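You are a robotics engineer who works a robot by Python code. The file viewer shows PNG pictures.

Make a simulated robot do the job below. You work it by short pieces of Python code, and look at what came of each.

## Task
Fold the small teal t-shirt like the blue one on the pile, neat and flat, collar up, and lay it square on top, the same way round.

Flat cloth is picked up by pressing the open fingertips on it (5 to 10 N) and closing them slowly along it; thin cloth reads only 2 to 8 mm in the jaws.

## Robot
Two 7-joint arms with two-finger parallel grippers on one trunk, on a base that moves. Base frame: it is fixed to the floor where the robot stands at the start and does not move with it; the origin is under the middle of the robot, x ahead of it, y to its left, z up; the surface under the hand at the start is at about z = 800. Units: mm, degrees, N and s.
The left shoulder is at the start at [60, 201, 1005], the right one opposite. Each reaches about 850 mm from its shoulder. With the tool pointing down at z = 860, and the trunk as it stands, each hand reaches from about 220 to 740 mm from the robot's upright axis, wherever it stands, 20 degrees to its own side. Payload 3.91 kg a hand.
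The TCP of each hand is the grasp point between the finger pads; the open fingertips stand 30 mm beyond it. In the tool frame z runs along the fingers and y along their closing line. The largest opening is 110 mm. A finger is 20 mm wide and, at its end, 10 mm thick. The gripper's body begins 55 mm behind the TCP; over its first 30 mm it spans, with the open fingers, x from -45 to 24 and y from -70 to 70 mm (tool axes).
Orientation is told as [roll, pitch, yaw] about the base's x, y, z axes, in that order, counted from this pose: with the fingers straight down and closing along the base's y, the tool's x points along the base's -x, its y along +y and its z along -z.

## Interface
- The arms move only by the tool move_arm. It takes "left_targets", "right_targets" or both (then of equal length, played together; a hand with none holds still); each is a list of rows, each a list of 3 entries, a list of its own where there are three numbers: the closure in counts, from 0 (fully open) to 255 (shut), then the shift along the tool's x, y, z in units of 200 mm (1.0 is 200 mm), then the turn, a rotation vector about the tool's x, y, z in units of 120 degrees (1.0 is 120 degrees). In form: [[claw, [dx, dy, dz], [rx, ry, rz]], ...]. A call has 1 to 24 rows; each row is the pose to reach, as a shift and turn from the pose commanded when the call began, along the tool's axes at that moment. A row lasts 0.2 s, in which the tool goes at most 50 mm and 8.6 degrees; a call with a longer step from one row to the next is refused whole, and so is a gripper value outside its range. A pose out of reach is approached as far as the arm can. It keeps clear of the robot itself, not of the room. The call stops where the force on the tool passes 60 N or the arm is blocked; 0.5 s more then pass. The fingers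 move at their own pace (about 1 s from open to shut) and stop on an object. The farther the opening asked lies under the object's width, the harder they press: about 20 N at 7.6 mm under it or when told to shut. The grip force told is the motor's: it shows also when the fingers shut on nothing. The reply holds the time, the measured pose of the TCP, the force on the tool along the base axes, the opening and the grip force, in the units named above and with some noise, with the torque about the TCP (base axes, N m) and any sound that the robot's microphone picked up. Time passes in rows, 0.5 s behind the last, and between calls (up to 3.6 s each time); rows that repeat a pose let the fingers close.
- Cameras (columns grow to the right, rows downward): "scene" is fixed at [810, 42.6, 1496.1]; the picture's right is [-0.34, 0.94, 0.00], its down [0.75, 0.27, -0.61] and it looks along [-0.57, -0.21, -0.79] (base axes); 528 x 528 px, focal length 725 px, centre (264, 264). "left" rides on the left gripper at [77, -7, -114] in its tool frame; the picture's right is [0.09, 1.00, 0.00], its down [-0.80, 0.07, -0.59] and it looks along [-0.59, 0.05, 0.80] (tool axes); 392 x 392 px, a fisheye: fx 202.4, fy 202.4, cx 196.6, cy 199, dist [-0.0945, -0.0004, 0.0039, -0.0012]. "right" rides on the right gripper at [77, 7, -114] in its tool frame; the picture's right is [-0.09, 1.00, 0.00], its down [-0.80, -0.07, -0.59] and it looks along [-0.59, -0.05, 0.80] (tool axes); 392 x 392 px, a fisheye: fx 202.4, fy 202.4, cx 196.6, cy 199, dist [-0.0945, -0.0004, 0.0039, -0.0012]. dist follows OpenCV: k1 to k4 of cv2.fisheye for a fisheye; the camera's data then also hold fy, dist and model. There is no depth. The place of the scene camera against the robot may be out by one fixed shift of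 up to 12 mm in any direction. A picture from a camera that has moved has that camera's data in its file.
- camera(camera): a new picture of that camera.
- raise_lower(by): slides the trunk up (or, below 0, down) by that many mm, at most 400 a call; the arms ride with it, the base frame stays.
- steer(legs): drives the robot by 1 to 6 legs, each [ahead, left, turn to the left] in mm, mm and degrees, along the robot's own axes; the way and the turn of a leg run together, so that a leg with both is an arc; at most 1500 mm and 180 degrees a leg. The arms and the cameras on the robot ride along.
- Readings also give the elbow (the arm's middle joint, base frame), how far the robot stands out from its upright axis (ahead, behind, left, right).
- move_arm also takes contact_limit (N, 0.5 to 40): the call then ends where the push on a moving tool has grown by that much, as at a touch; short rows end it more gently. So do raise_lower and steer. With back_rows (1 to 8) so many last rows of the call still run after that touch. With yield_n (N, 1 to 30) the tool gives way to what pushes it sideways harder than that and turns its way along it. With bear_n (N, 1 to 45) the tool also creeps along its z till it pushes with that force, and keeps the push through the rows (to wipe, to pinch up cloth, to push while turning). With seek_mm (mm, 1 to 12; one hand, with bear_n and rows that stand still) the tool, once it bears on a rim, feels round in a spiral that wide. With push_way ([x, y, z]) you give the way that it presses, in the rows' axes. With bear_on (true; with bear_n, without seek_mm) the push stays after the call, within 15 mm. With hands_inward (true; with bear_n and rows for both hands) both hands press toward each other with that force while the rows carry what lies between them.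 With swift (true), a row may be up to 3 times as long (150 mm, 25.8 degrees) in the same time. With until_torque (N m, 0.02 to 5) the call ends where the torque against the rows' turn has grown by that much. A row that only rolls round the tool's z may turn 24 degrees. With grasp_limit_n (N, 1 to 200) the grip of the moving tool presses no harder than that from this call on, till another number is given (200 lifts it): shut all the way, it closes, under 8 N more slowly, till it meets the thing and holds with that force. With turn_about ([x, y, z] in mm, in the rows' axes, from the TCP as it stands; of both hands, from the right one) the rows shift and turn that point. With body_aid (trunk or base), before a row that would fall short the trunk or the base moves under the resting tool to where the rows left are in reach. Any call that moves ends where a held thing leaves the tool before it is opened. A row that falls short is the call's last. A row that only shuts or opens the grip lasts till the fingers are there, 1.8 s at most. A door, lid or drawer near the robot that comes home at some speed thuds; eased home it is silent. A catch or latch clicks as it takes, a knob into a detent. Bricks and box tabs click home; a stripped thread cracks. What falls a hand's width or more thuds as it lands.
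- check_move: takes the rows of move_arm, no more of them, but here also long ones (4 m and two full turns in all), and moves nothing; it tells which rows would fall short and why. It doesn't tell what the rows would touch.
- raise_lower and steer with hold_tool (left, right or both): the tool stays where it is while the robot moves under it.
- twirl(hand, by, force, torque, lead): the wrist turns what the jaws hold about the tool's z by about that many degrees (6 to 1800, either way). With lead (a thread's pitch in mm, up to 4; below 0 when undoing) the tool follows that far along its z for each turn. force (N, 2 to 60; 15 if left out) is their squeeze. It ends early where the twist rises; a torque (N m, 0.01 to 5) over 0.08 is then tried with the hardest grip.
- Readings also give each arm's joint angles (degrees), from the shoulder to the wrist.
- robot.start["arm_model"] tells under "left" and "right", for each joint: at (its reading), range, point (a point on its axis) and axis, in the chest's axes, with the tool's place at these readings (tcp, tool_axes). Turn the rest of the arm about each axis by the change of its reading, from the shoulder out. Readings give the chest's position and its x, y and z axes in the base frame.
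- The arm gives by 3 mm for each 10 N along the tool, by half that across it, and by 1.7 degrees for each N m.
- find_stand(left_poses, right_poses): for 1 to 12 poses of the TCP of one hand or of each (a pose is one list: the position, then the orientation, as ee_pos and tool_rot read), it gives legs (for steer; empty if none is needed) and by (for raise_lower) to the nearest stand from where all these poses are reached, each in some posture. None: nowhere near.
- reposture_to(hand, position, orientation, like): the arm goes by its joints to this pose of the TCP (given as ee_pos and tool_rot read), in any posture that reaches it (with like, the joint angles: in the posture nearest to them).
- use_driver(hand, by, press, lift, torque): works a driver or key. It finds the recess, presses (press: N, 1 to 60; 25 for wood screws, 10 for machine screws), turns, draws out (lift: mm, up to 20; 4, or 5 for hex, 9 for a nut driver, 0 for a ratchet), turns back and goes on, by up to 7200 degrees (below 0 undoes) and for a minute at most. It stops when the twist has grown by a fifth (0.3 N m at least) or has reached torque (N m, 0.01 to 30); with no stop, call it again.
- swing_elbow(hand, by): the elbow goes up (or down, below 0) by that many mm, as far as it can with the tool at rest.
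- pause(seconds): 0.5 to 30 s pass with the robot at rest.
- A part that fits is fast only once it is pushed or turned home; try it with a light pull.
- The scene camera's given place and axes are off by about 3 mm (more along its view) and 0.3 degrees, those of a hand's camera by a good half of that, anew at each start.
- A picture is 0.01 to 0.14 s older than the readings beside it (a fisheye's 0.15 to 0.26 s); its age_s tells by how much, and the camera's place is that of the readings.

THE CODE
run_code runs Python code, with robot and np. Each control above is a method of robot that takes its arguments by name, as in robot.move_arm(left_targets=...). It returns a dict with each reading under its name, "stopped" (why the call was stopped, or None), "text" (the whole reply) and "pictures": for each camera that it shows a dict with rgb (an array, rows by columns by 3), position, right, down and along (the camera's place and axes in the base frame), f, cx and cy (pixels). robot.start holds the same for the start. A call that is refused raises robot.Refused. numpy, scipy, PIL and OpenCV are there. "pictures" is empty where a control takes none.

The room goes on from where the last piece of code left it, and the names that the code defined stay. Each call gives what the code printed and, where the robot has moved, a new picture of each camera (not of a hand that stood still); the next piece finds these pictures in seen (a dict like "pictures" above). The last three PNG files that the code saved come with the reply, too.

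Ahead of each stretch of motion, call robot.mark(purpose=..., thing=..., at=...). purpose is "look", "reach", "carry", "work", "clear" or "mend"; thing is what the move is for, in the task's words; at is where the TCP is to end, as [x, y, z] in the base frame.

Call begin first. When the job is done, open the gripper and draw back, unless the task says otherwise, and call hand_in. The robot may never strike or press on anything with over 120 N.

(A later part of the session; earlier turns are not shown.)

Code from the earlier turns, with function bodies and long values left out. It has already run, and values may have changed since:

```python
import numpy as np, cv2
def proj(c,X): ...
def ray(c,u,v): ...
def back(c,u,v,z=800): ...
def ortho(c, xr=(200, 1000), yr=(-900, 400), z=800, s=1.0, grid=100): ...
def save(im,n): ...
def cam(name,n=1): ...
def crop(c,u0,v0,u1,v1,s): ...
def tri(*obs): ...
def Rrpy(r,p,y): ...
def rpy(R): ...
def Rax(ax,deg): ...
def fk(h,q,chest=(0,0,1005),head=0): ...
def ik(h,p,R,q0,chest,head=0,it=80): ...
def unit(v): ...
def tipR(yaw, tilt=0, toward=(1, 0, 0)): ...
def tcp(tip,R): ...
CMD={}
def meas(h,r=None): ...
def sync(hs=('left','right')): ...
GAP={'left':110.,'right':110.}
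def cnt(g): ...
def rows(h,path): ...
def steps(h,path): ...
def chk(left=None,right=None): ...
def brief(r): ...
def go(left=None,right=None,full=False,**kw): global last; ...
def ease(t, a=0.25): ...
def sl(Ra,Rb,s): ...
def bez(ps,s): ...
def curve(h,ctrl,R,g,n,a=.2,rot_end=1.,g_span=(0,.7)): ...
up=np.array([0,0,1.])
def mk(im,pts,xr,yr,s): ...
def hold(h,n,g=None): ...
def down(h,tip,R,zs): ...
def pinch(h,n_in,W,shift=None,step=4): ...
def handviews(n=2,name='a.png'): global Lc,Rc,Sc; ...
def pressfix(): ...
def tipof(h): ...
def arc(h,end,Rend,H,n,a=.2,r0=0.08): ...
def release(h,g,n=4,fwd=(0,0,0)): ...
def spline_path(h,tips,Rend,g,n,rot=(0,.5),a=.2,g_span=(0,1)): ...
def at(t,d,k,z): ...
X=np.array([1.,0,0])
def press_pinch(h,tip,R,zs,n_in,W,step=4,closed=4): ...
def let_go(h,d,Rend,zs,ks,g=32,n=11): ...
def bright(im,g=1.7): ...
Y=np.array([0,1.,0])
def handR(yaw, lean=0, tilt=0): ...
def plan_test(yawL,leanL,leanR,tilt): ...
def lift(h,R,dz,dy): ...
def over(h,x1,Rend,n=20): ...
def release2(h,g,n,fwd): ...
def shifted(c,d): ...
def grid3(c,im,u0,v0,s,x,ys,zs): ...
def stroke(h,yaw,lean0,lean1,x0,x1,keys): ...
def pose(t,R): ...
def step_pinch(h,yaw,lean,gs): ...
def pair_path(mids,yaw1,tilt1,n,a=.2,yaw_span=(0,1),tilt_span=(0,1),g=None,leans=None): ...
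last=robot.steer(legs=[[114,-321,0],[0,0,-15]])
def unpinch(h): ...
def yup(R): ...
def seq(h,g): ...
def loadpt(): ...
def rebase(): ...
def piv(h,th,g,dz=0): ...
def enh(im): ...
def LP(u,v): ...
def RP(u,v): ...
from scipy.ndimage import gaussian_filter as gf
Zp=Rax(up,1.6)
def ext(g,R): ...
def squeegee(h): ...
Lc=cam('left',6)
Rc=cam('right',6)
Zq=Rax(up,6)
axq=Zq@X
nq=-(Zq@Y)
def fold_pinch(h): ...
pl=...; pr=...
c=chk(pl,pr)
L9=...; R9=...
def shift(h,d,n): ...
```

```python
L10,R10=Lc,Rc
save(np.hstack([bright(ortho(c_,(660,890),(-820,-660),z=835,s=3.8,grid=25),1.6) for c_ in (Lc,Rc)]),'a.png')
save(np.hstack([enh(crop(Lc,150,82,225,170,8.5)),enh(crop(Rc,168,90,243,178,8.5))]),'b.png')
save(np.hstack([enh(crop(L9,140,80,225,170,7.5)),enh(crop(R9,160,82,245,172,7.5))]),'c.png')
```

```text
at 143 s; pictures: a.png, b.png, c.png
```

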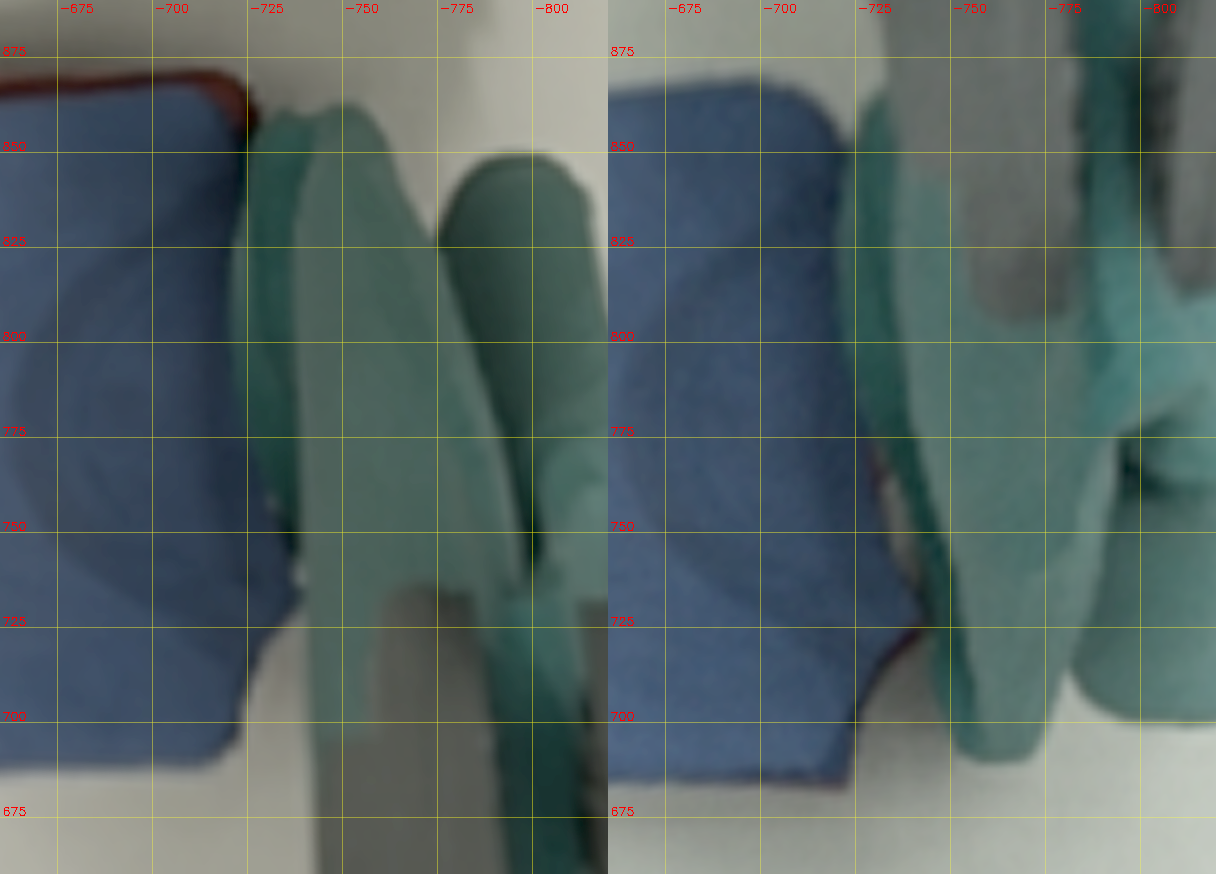

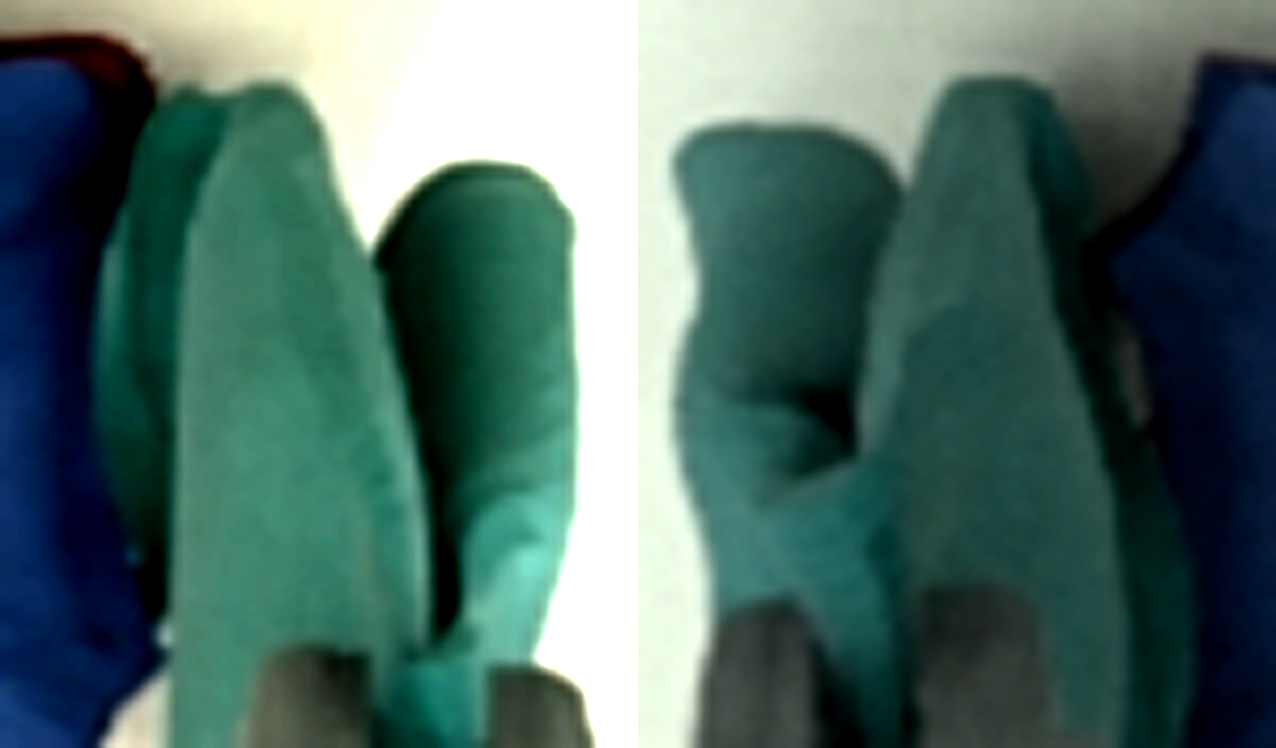

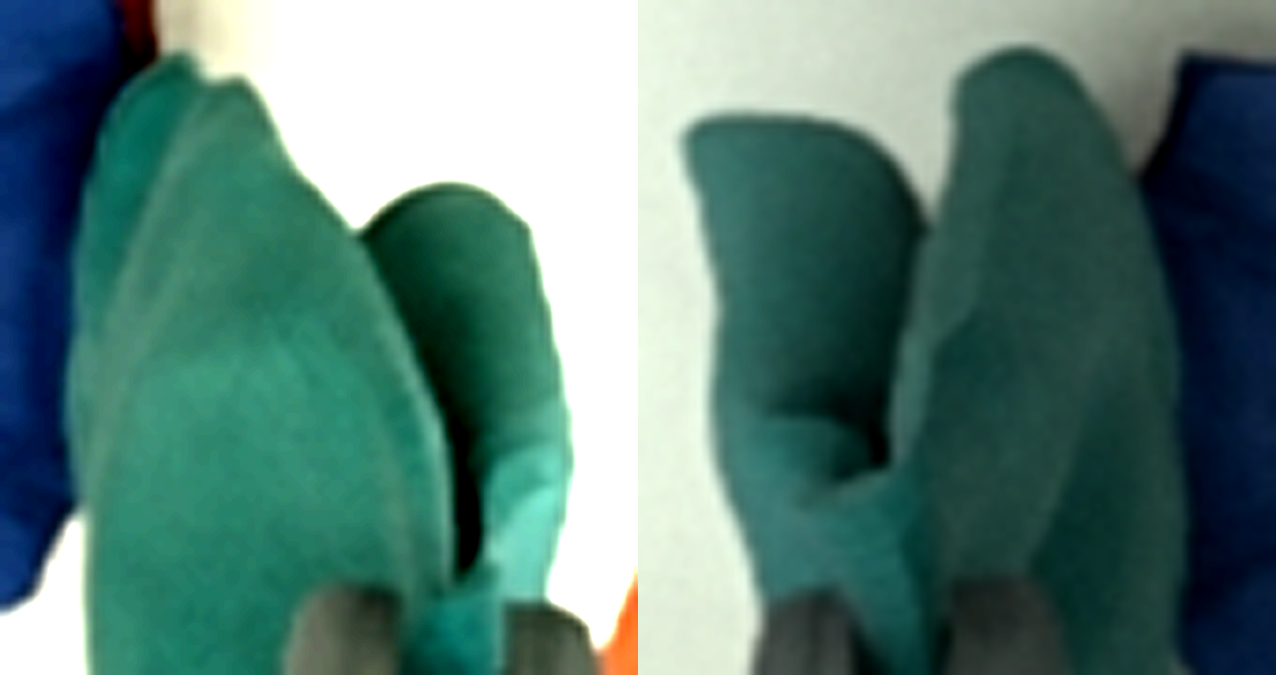

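```python
pl,pr=pair_path([(768.5,-762,1020),(768,-768,1010)],0,0,4,a=.3)
c=chk(pl,pr)
if 'every row is in reach' in c['text']:
    robot.mark(purpose="carry",thing="folded teal t-shirt",at=[835,-520,878])
    go(pl,pr,contact_limit=10);handviews(5)
    save(np.hstack([bright(ortho(c_,(660,890),(-840,-680),z=830,s=3.8,grid=25),1.6) for c_ in (Lc,Rc)]),'a.png')
    for tl in (-24,-16,-8):
        a,b=pair_path([(769,-735,1006),(769.5,-700,986),(771,-650,942),(772,-605,898),(773,-570,866),(773.5,-548,857)],0,tl,18,tilt_span=(.2,1))
        c=chk(a,b)
```

```text
{'left': (np.float64(9.9), np.float64(0.0)), 'right': (np.float64(9.9), np.float64(0.0))}
every row is in reach
t 145.0 stopped None chest [286.5, -510.0, 1120.5]
left tcp [ 828.6 -761.2 1039.5] tip [ 826.9 -766.9 1010.1] rot [10.9, -3.6, -178.8] F [0.1, -0.3, -0.2] gap 8.1 8.7 q [-16.7, 70.6, 35.8, 43.4, -41.5, 79.4, -120.5]
right tcp [ 704.2 -765.2 1038.7] tip [ 706.5 -771.  1009.3] rot [-11.3, -3.9, 3.3] F [0.2, -0.1, 0.3] gap 7.8 8.0 q [-38.4, 33.5, -26.2, 101.2, -21.2, 50.9, 10.7]
{'left': (np.float64(20.4), np.float64(2.1)), 'right': (np.float64(20.4), np.float64(2.1))}
every row is in reach
{'left': (np.float64(20.0), np.float64(1.4)), 'right': (np.float64(20.0), np.float64(1.4))}
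every row is in reach
{'left': (np.float64(19.7), np.float64(0.7)), 'right': (np.float64(19.7), np.float64(0.7))}
every row is in reach
at 146 s; pictures: scene, right, left, a.png
```

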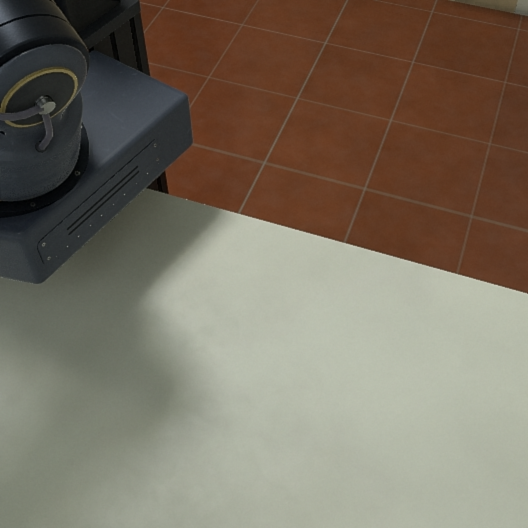

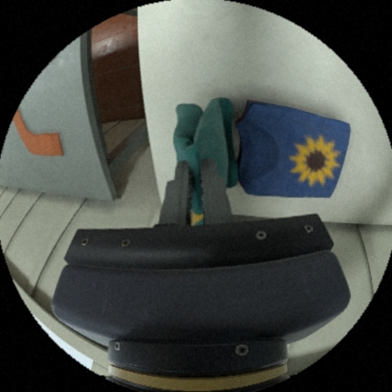

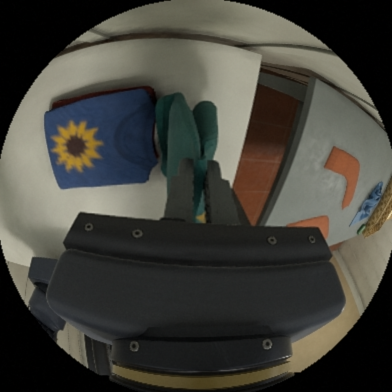

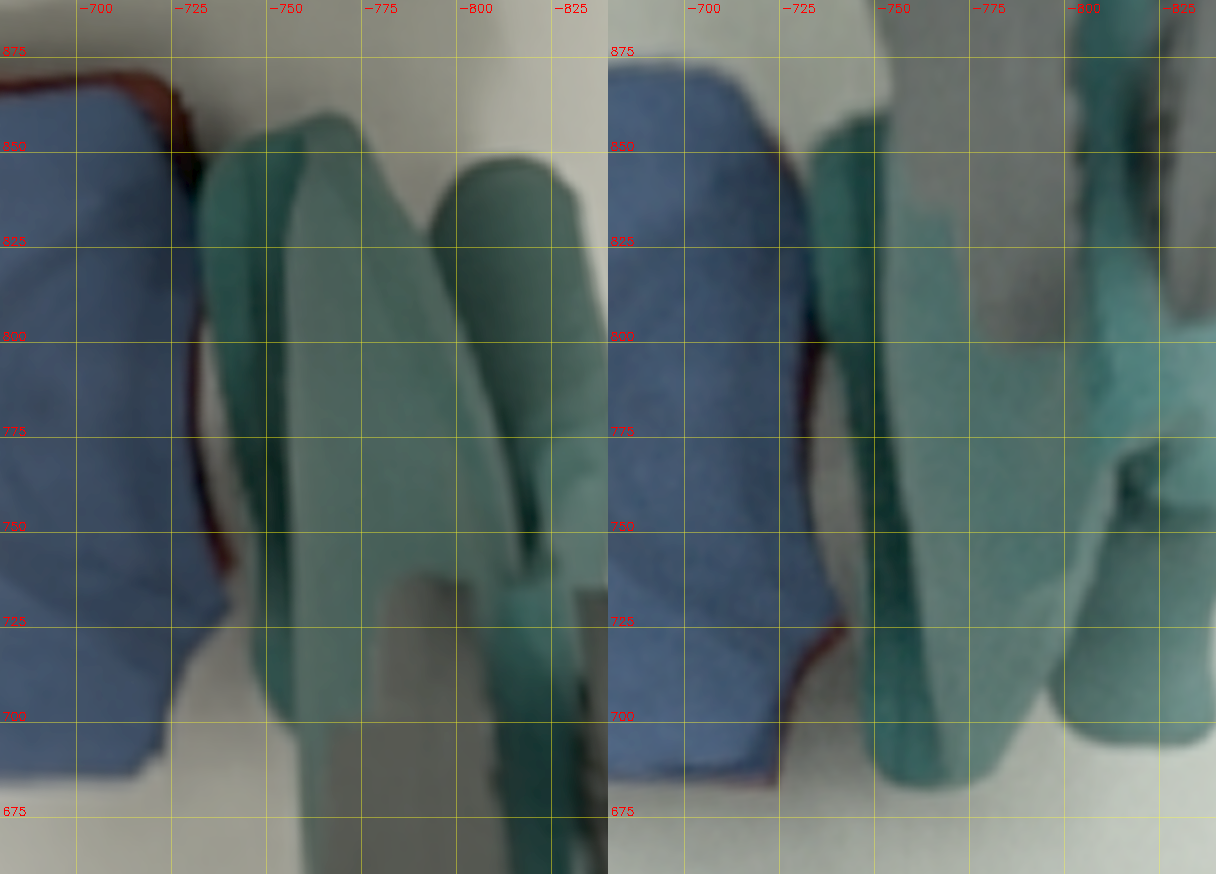

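```python
pl,pr=pair_path([(768.5,-738,999),(769.5,-700,973),(771,-650,930),(772,-605,890),(773,-574,868),(773.5,-553,860)],0,-22,18,tilt_span=(.2,1))
c=chk(pl,pr)
if 'every row is in reach' in c['text']:
    robot.mark(purpose="carry",thing="folded teal t-shirt",at=[float(v) for v in pl[-1][0]])
    go(pl,pr);handviews(6)
    save(np.hstack([bright(crop(Lc,150,90,350,230,3.2),2),bright(crop(Rc,45,90,245,230,3.2),2)]),'a.png')
    save(np.hstack([bright(ortho(c_,(640,900),(-800,-490),z=850,s=2.05,grid=50),1.5) for c_ in (Lc,Rc)]),'b.png')
```

```text
{'left': (np.float64(19.5), np.float64(1.9)), 'right': (np.float64(19.5), np.float64(1.9))}
every row is in reach
t 151.1 stopped None chest [286.6, -507.9, 1121.3]
left tcp [ 834.8 -536.   885. ] tip [ 833.3 -552.5  860. ] rot [33.3, -3.4, 180.0] F [0.0, -0.2, -0.2] gap 8.1 7.9 q [34.0, 64.4, 44.8, 89.2, -42.7, 39.8, -142.4]
right tcp [ 709.9 -539.9  883.7] tip [ 712.6 -556.3  858.7] rot [-33.5, -3.1, 4.7] F [0.1, 0.0, 0.7] gap 7.4 6.8 q [-63.5, 78.1, -24.6, 80.2, -20.5, 57.7, 45.9]
at 151 s; pictures: scene, right, left, a.png, b.png
```

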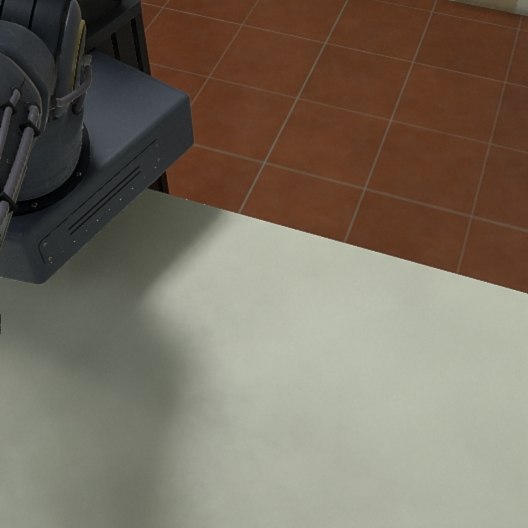

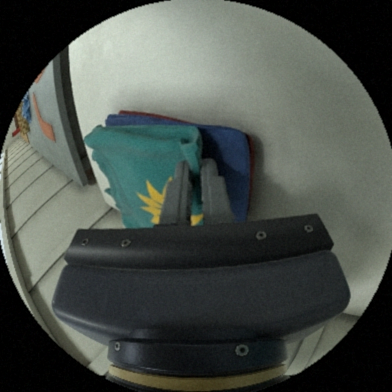

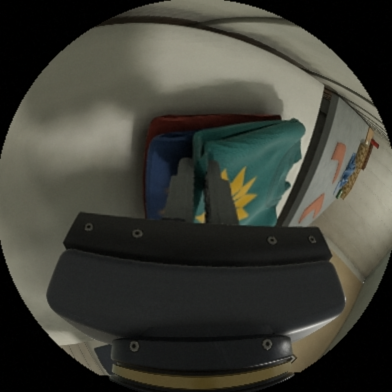

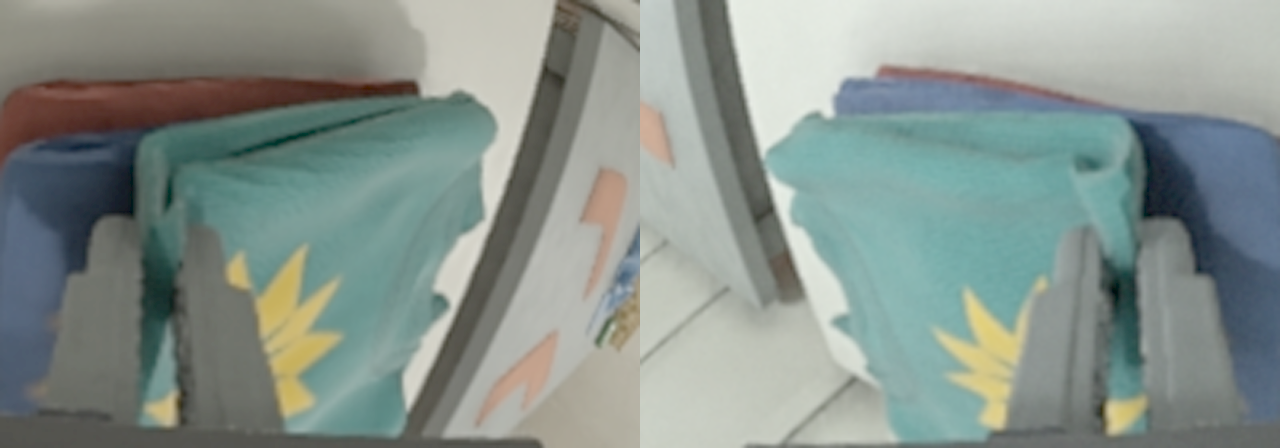

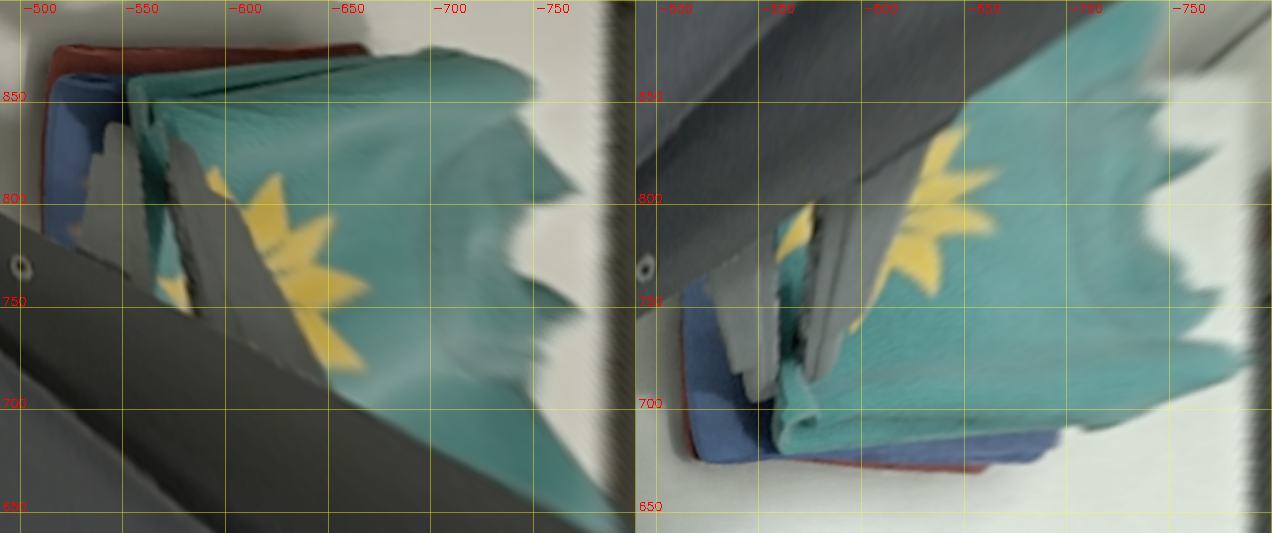

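```python
pl,pr=pair_path([(773.3,-543,857),(773,-533,854)],0,0,5,a=.3)
sv=dict(CMD),dict(GAP)
out={}
for h,p in (('left',pl),('right',pr)):
    CMD[h]=p[-1][:2];p0,R=CMD[h];y=R[:,1]*np.sign(R[2,1]);a=[]
    for g,k in ((13,0),(20,1),(27,4),(32,10),(32,19),(32,28)):
        a.append((p0+y*(g-8)/2+Y*k,R,float(g)))
    out[h]=p+a
CMD.update(sv[0])
c=chk(out['left'],out['right'])
if 'every row is in reach' in c['text']:
    robot.mark(purpose="carry",thing="folded teal t-shirt",at=[float(v) for v in pl[-1][0]])
    go(pl,pr)
    robot.mark(purpose="clear",thing="folded teal t-shirt",at=[float(v) for v in out['left'][-1][0]])
    go(out['left'][5:],out['right'][5:]);handviews(5)
    save(np.hstack([bright(crop(Lc,150,90,350,230,3.2),2),bright(crop(Rc,45,90,245,230,3.2),2)]),'a.png')
    save(np.hstack([bright(ortho(c_,(640,900),(-800,-490),z=850,s=2.05,grid=50),1.5) for c_ in (Lc,Rc)]),'b.png')
```

```text
{'left': (np.float64(9.0), np.float64(0.0)), 'right': (np.float64(9.0), np.float64(0.0))}
every row is in reach
t 152.4 stopped None chest [286.5, -507.8, 1121.3]
left tcp [ 834.1 -516.5  879. ] tip [ 832.6 -533.   854. ] rot [33.3, -3.4, 180.0] F [0.4, -0.6, 0.3] gap 8.1 8.3 q [37.0, 64.2, 45.2, 90.1, -42.6, 40.0, -144.8]
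right tcp [ 709.3 -520.3  877.7] tip [ 712.  -536.7  852.7] rot [-33.6, -3.1, 4.7] F [0.3, -0.7, 0.8] gap 7.8 7.5 q [-64.3, 80.3, -23.6, 76.8, -19.7, 59.9, 46.8]
t 154.1 stopped None chest [286.6, -507.6, 1121.3]
left tcp [ 835.2 -498.3  885.9] tip [ 833.6 -514.7  860.8] rot [33.2, -3.7, 180.0] F [0.0, -0.4, -0.5] gap 32.2 0.0 q [39.5, 62.9, 46.5, 90.5, -41.6, 42.0, -146.7]
right tcp [ 710.2 -502.3  884.9] tip [ 712.8 -518.7  859.9] rot [-33.6, -2.9, 4.8] F [0.1, -0.1, 0.4] gap 31.6 0.1 q [-65.0, 80.9, -22.8, 73.5, -19.0, 63.2, 46.6]
at 154 s; pictures: scene, right, left, a.png, b.png
```

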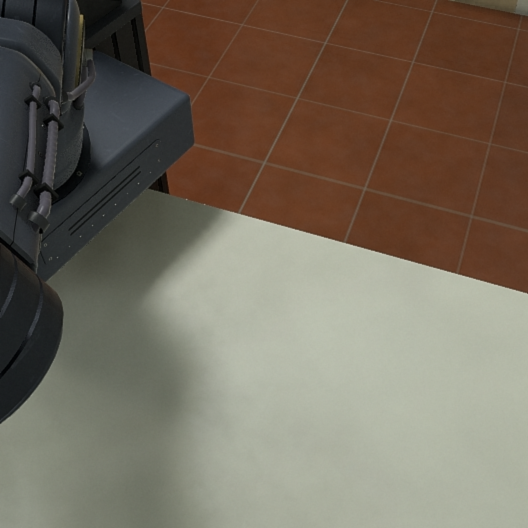

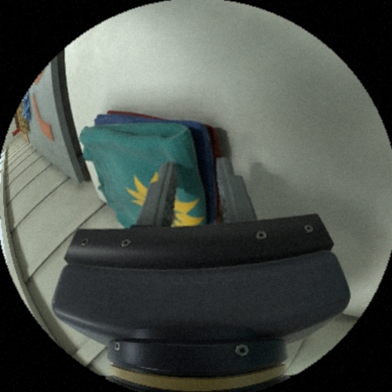

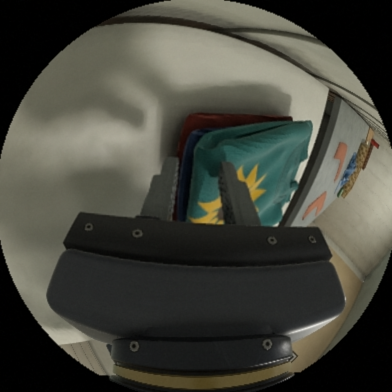

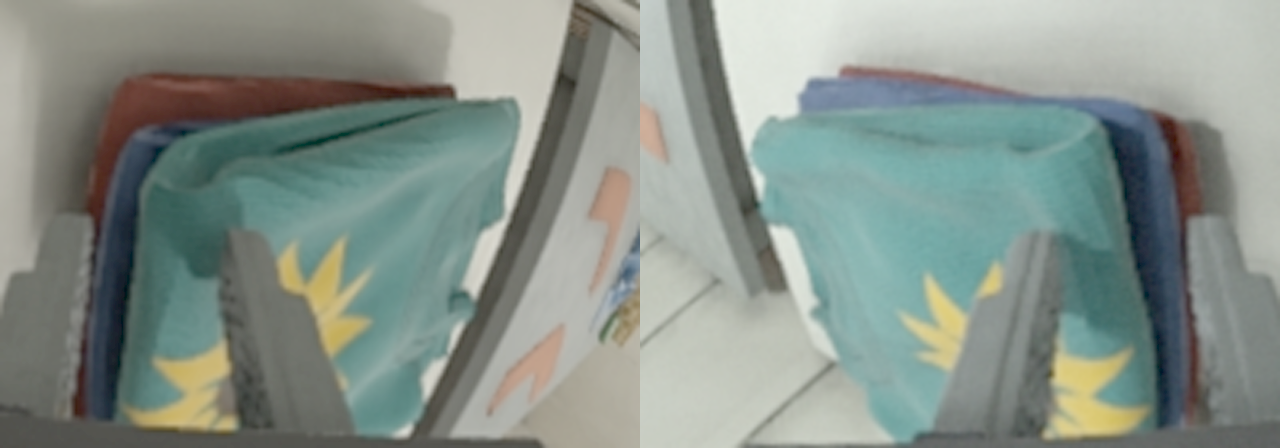

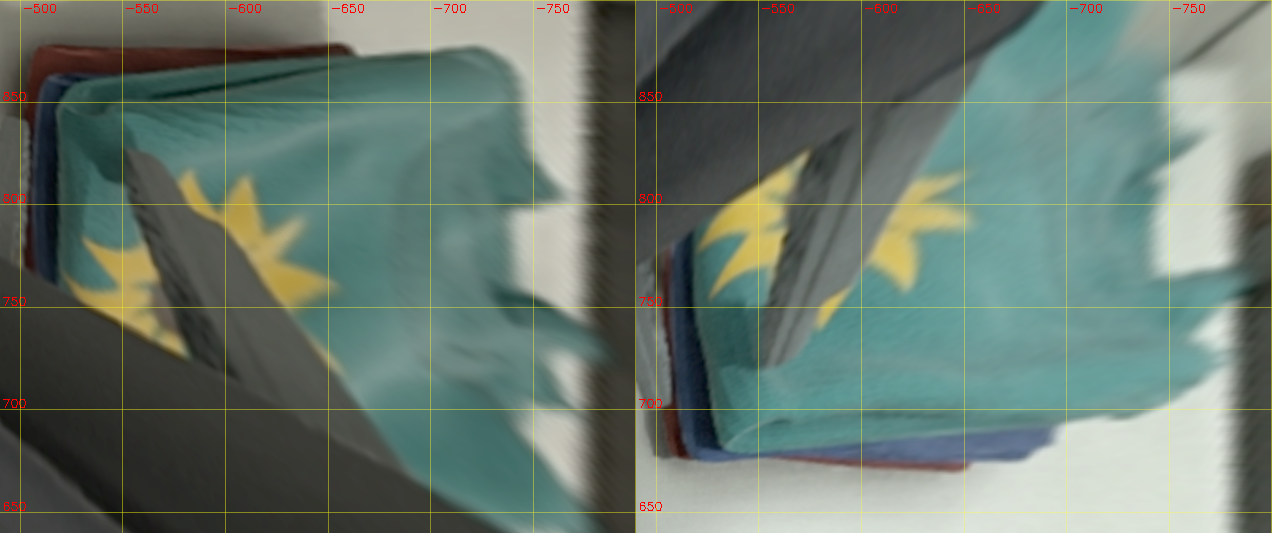

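```python
RLu=Zp@handR(-179.9,2,0);RRu=Zp@handR(0,-4,0)
pL,pR=CMD['left'][0],CMD['right'][0]
pl=curve('left',[pL+up*60+Y*15,pL+up*100-Y*40,tcp([830,-665,945],RLu)],RLu,70,11,a=.25,g_span=(.3,.9))
pr=curve('right',[pR+up*60+Y*15,pR+up*100-Y*40,tcp([705,-668,945],RRu)],RRu,70,11,a=.25,g_span=(.3,.9))
print(max((p+R@np.array([108,0,-152]))[0] for p,R,g in pl),max((p+R@np.array([108,0,-152]))[2] for p,R,g in pl))
c=chk(pl,pr)
if 'every row is in reach' in c['text']:
    robot.mark(purpose="clear",thing="folded teal t-shirt",at=[float(v) for v in pl[-1][0]])
    go(pl,pr);handviews(8);L11,R11=Lc,Rc
    save(np.hstack([bright(crop(Lc,90,80,290,230,3.2),2),bright(crop(Rc,110,80,310,230,3.2),2)]),'a.png')
    save(np.hstack([bright(ortho(c_,(640,900),(-790,-490),z=850,s=2.1,grid=50),1.5) for c_ in (Lc,Rc)]),'b.png')
```

```text
950.6575870257466 1124.2164767975758
{'left': (np.float64(35.0), np.float64(4.0)), 'right': (np.float64(35.0), np.float64(4.0))}
every row is in reach
t 157.5 stopped None chest [286.5, -509.5, 1120.0]
left tcp [ 830.4 -666.7  975.1] tip [ 829.4 -666.8  945.1] rot [0.2, -1.9, -178.4] F [0.3, -0.3, -0.1] gap 70.4 0.1 q [-7.4, 66.1, 33.3, 62.1, -48.9, 75.5, -116.9]
right tcp [ 702.1 -669.   974.3] tip [ 704.  -669.1  944.4] rot [-0.2, -3.6, 1.5] F [0.0, -0.1, 0.2] gap 69.8 0.0 q [-35.6, 41.7, -15.8, 103.2, -13.3, 41.1, 16.6]
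at 158 s; pictures: scene, right, left, a.png, b.png
```

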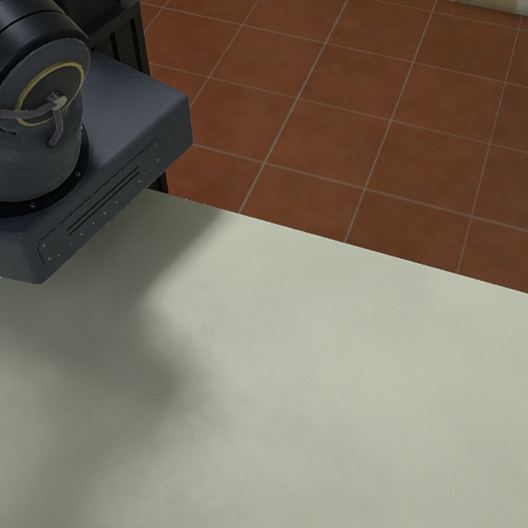

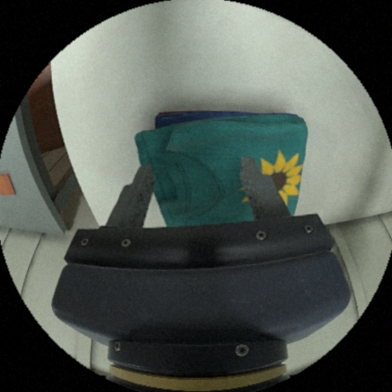

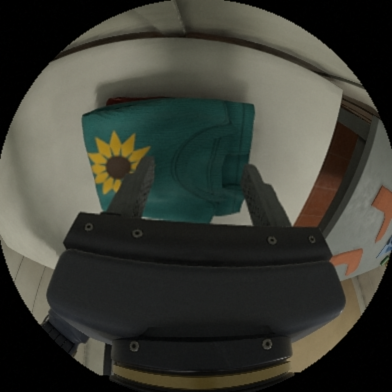

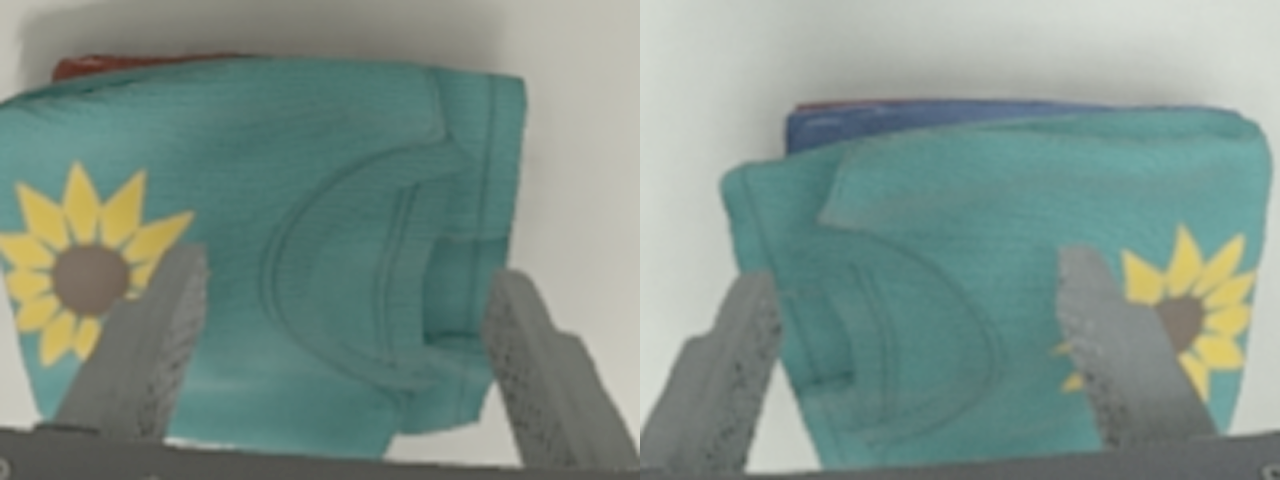

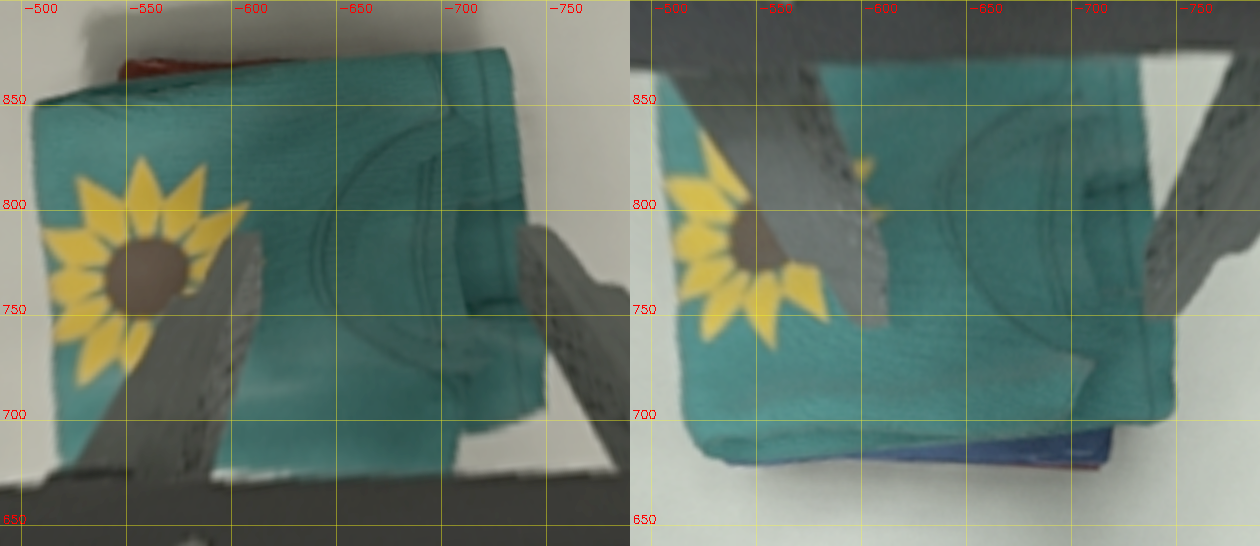

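```python
Lc=cam('left',12);Rc=cam('right',12);L11,R11=Lc,Rc
save(enh(crop(Rc,128,102,315,230,6.8)),'a.png')
save(enh(crop(Lc,78,90,265,230,6.8)),'b.png')
save(np.hstack([enh(crop(last_c,*b,6)) for last_c,b in ((cam('left',1),(200,170,260,230)),(Rc,(130,110,230,170)))]),'c.png')
```

```text
at 158 s; pictures: a.png, b.png, c.png
```

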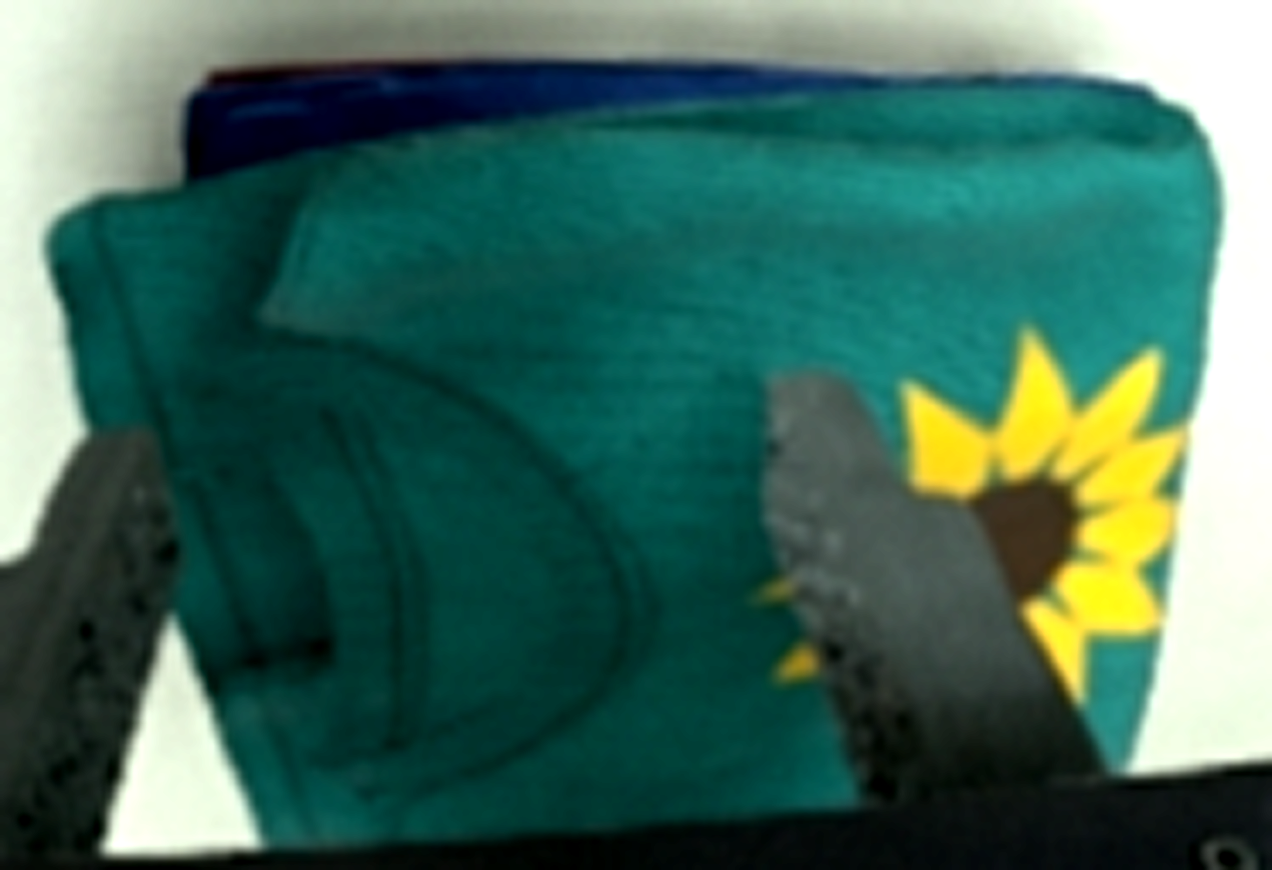

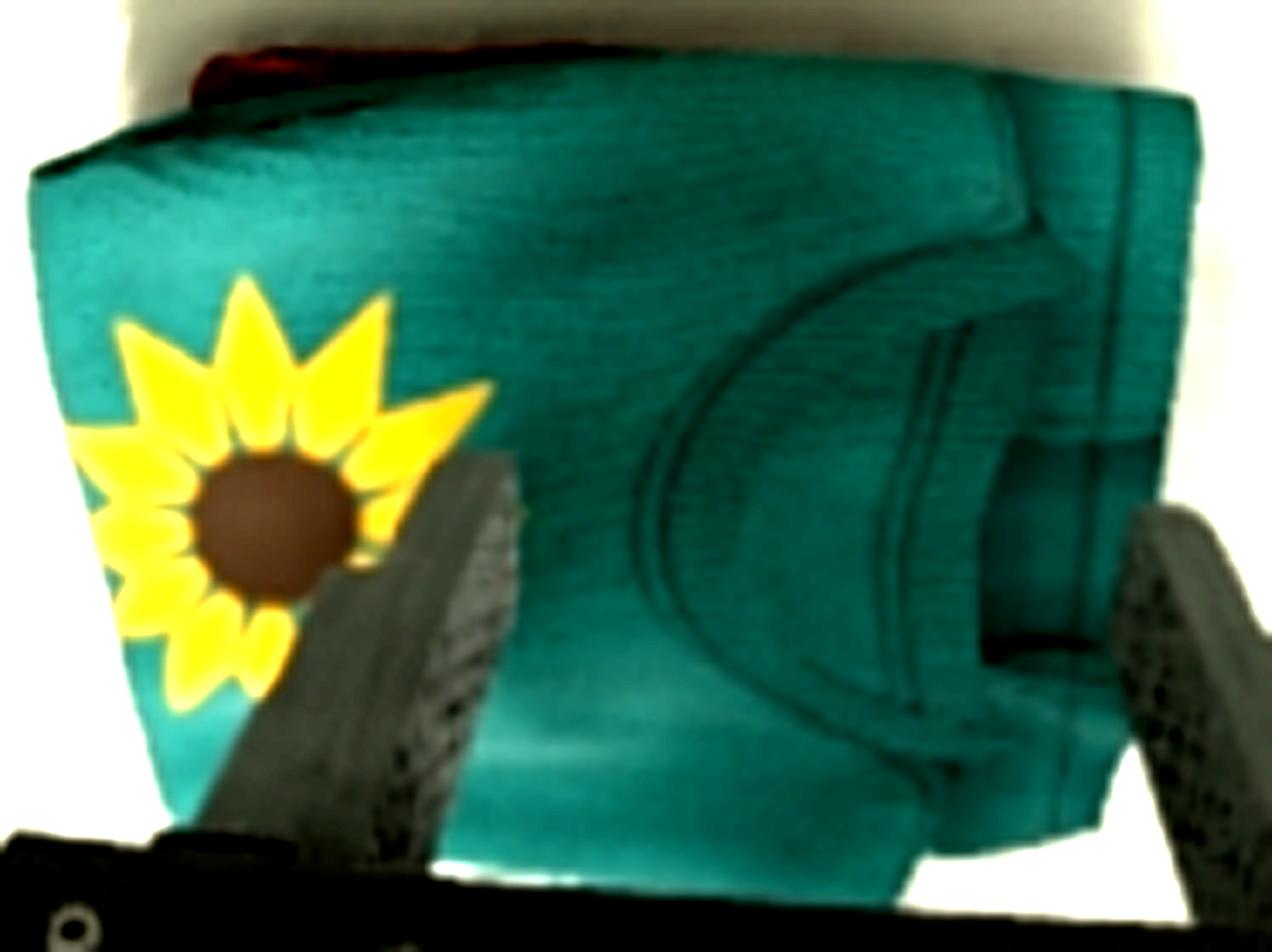

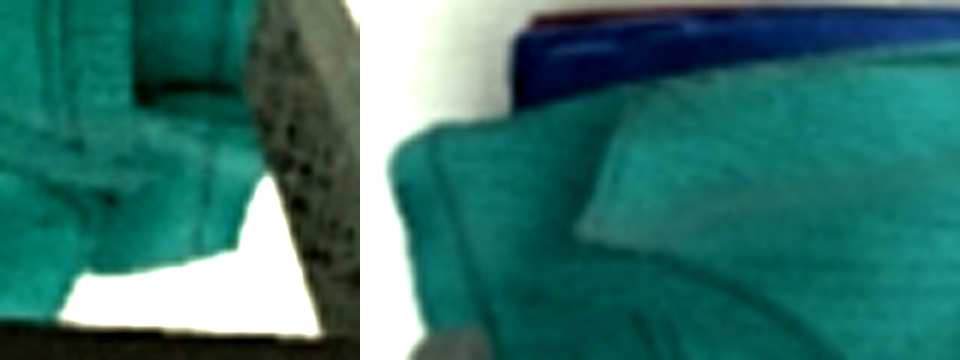

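```python
def LP(u,v): return (L11,78+u/6.8-.5,90+v/6.8-.5)
def RP(u,v): return (R11,128+u/6.8-.5,102+v/6.8-.5)
for nm,a,b in [('near neck junction',(940,785),(265,322)),('near shoulder corner',(897,903),(322,160)),('near hem corner',(1098,828),(52,240)),('far neck junction',(1035,222),(372,800)),('neckline low',(663,530),(626,610)),('near petal',(258,697),(1027,325)),('petal2',(180,710),(1160,348)),('far petal',(493,383),(778,680))]:
    print(nm,tri(LP(*a),RP(*b)))
xr=(680,870);yr=(-750,-510);zs_=np.arange(842,895,1.5);sc=[]
for z in zs_:
    ims=[]
    for c_ in (L11,R11):
        g=np.log(ortho(c_,xr,yr,z=z,s=1,grid=0).astype(float)[...,1]+5);g=gf(g,.8)-gf(g,5);ims.append(g)
    a,b=ims;sc.append(gf(a*b,8)/np.sqrt(gf(a*a,8)*gf(b*b,8)+1e-9))
sc=np.array(sc);Z=zs_[sc.argmax(0)];Q=sc.max(0)
print('     '+' '.join('%6d'%y for y in range(-520,-746,-15)))
for x in range(860,685,-15):
    print(x,' ',' '.join(('%6d'%Z[xr[1]-x,yr[1]-y] if Q[xr[1]-x,yr[1]-y]>.55 else '     .') for y in range(-520,-746,-15)))
for u,v in [(897,903),(700,890),(500,878)]:
    print([back(*LP(u,v),z).round() for z in (855,865,875)])
for u,v in [(322,160),(500,128),(750,130),(950,150)]:
    print('R edge',[back(*RP(u,v),z).round() for z in (855,865,875)])
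```

```text
near neck junction (array([ 723.2, -707.4,  859.6]), [array([ 0., -0.]), array([ 0., -0.])])
near shoulder corner (array([ 691.4, -697.8,  864.2]), [array([-3.1, -0.4]), array([-4.2,  0.8])])
near hem corner (array([ 705.7, -749.2,  848.9]), [array([-0.4, -0.1]), array([-0.5,  0.1])])
far neck junction (array([ 849.4, -702.5,  857.5]), [array([-1. , -0.2]), array([-0.8,  0.1])])
neckline low (array([ 785.9, -643.9,  870.3]), [array([-0.7, -0. ]), array([-0.6, -0. ])])
near petal (array([ 730. , -558.1,  857.8]), [array([ 2.1, -0.4]), array([2.4, 0.5])])
petal2 (array([ 729. , -535.8,  865.8]), [array([-0.8,  0.2]), array([-0.9, -0.2])])
far petal (array([ 810.7, -610.5,  865.2]), [array([-1. ,  0.1]), array([-0.8, -0.1])])
       -520   -535   -550   -565   -580   -595   -610   -625   -640   -655   -670   -685   -700   -715   -730   -745
860        .      .      .      .      .    852    851    852    851    852    852      .      .    848    842    842
845        .      .      .      .      .      .    857      .      .      .      .      .      .      .    843    842
830        .      .      .      .      .      .      .      .      .    864    863    861    861      .    842    842
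815      861    860      .      .      .      .      .      .    867    866      .    863      .    857    842    842
800        .      .      .      .      .      .      .      .    870      .      .    867    860    857      .      .
785      866    866    866      .      .      .      .      .      .      .      .    863    858    849      .      .
770      851    864    864    866      .      .      .      .    867    866      .    857    857    855      .      .
755      866    866    866      .      .      .      .      .    866    864      .    860    860      .      .      .
740      866    867      .      .      .      .      .      .      .    863    860    860      .      .      .    864
725      849    867      .      .      .      .      .      .      .      .    860    860      .      .    857    855
710      848      .      .      .      .      .      .      .    866    863      .      .      .      .    849    848
695        .      .    861      .      .      .    870    867    864    863    863    864    866      .      .    848
[array([ 682., -705.,  855.]), array([ 692., -703.,  865.]), array([ 702., -701.,  875.])]
[array([ 681., -658.,  855.]), array([ 691., -658.,  865.]), array([ 700., -658.,  875.])]
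[array([ 678., -609.,  855.]), array([ 688., -611.,  865.]), array([ 698., -613.,  875.])]
R edge [array([ 694., -694.,  855.]), array([ 691., -693.,  865.]), array([ 687., -692.,  875.])]
R edge [array([ 690., -663.,  855.]), array([ 687., -663.,  865.]), array([ 684., -663.,  875.])]
R edge [array([ 692., -619.,  855.]), array([ 688., -621.,  865.]), array([ 685., -623.,  875.])]
R edge [array([ 694., -581.,  855.]), array([ 691., -584.,  865.]), array([ 688., -588.,  875.])]
at 158 s; pictures: none, as the robot has not moved
```

```python
RLf=handR(-165,0,0);RRf=handR(-5,0,0)
pl=curve('left',[np.array([790,-600,1005.]),np.array([690,-440,1040.])],RLf,110,10,a=.25)
pr=curve('right',[np.array([660,-680,1005.]),np.array([600,-700,1040.])],RRf,110,10,a=.25)
print(max((p+R@np.array([108,0,-152]))[0] for p,R,g in pl))
c=chk(pl,pr)
if 'every row is in reach' in c['text']:
    robot.mark(purpose="clear",thing="folded teal t-shirt",at=[690,-440,1040])
    go(pl,pr);handviews(6)
    save(np.hstack([bright(ortho(c_,(640,900),(-790,-490),z=850,s=2.1,grid=50),1.5) for c_ in (Lc,Rc)]),'b.png')
```

```text
941.8451951973302
{'left': (np.float64(43.8), np.float64(1.8)), 'right': (np.float64(17.8), np.float64(1.0))}
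every row is in reach
t 160.0 stopped None chest [285.6, -508.9, 1121.0]
left tcp [ 689.8 -440.3 1038.8] tip [ 689.8 -440.3 1008.8] rot [0.0, 0.0, -165.1] F [0.4, -0.5, -0.2] gap 109.7 0.1 q [19.0, 20.4, 37.8, 117.6, -37.6, 58.8, -109.0]
right tcp [ 599.5 -700.8 1040.1] tip [ 599.4 -700.9 1010.1] rot [-0.2, 0.1, -5.1] F [-0.2, 0.0, -0.1] gap 109.7 0.1 q [-42.7, 21.2, -21.4, 118.6, -14.5, 50.3, 22.4]
at 160 s; pictures: scene, right, left, a.png, b.png
```

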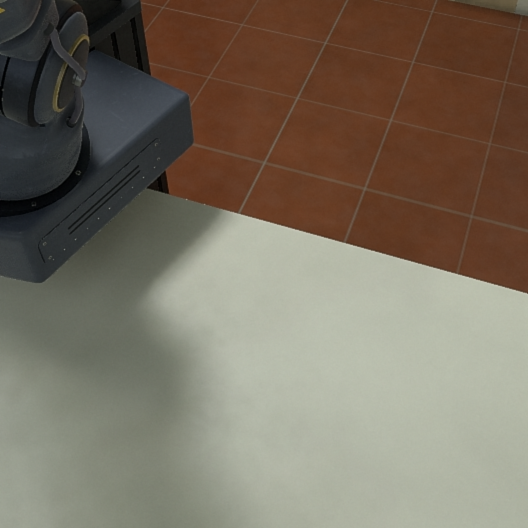

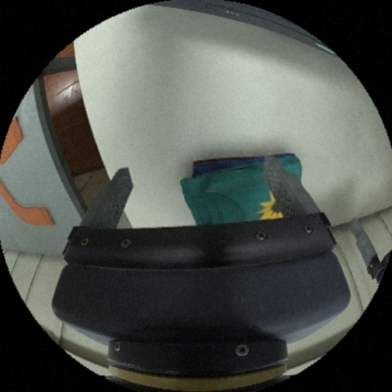

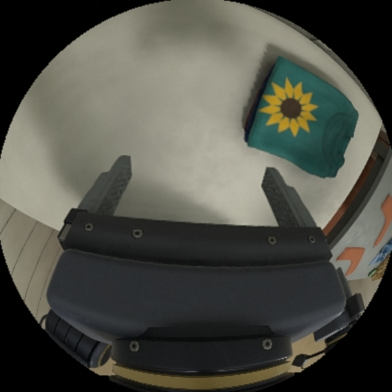

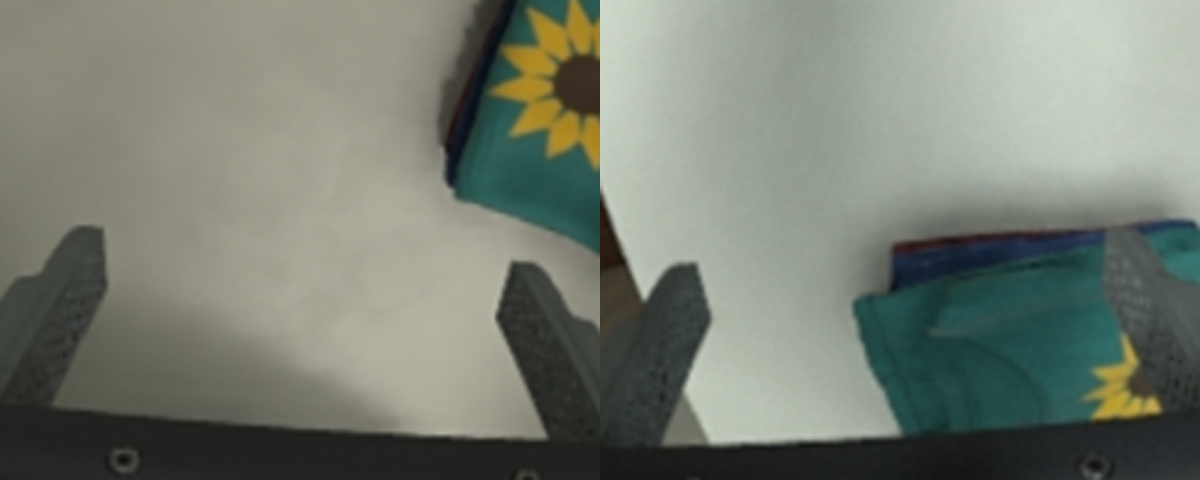

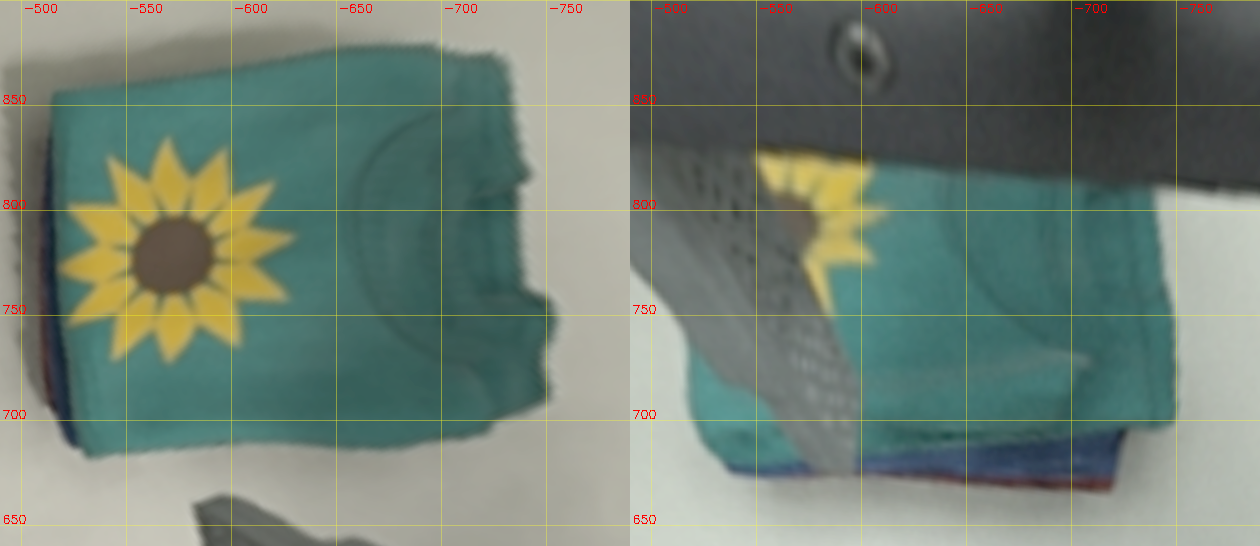

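Request:
hand_in()

```text
Handed in.
```

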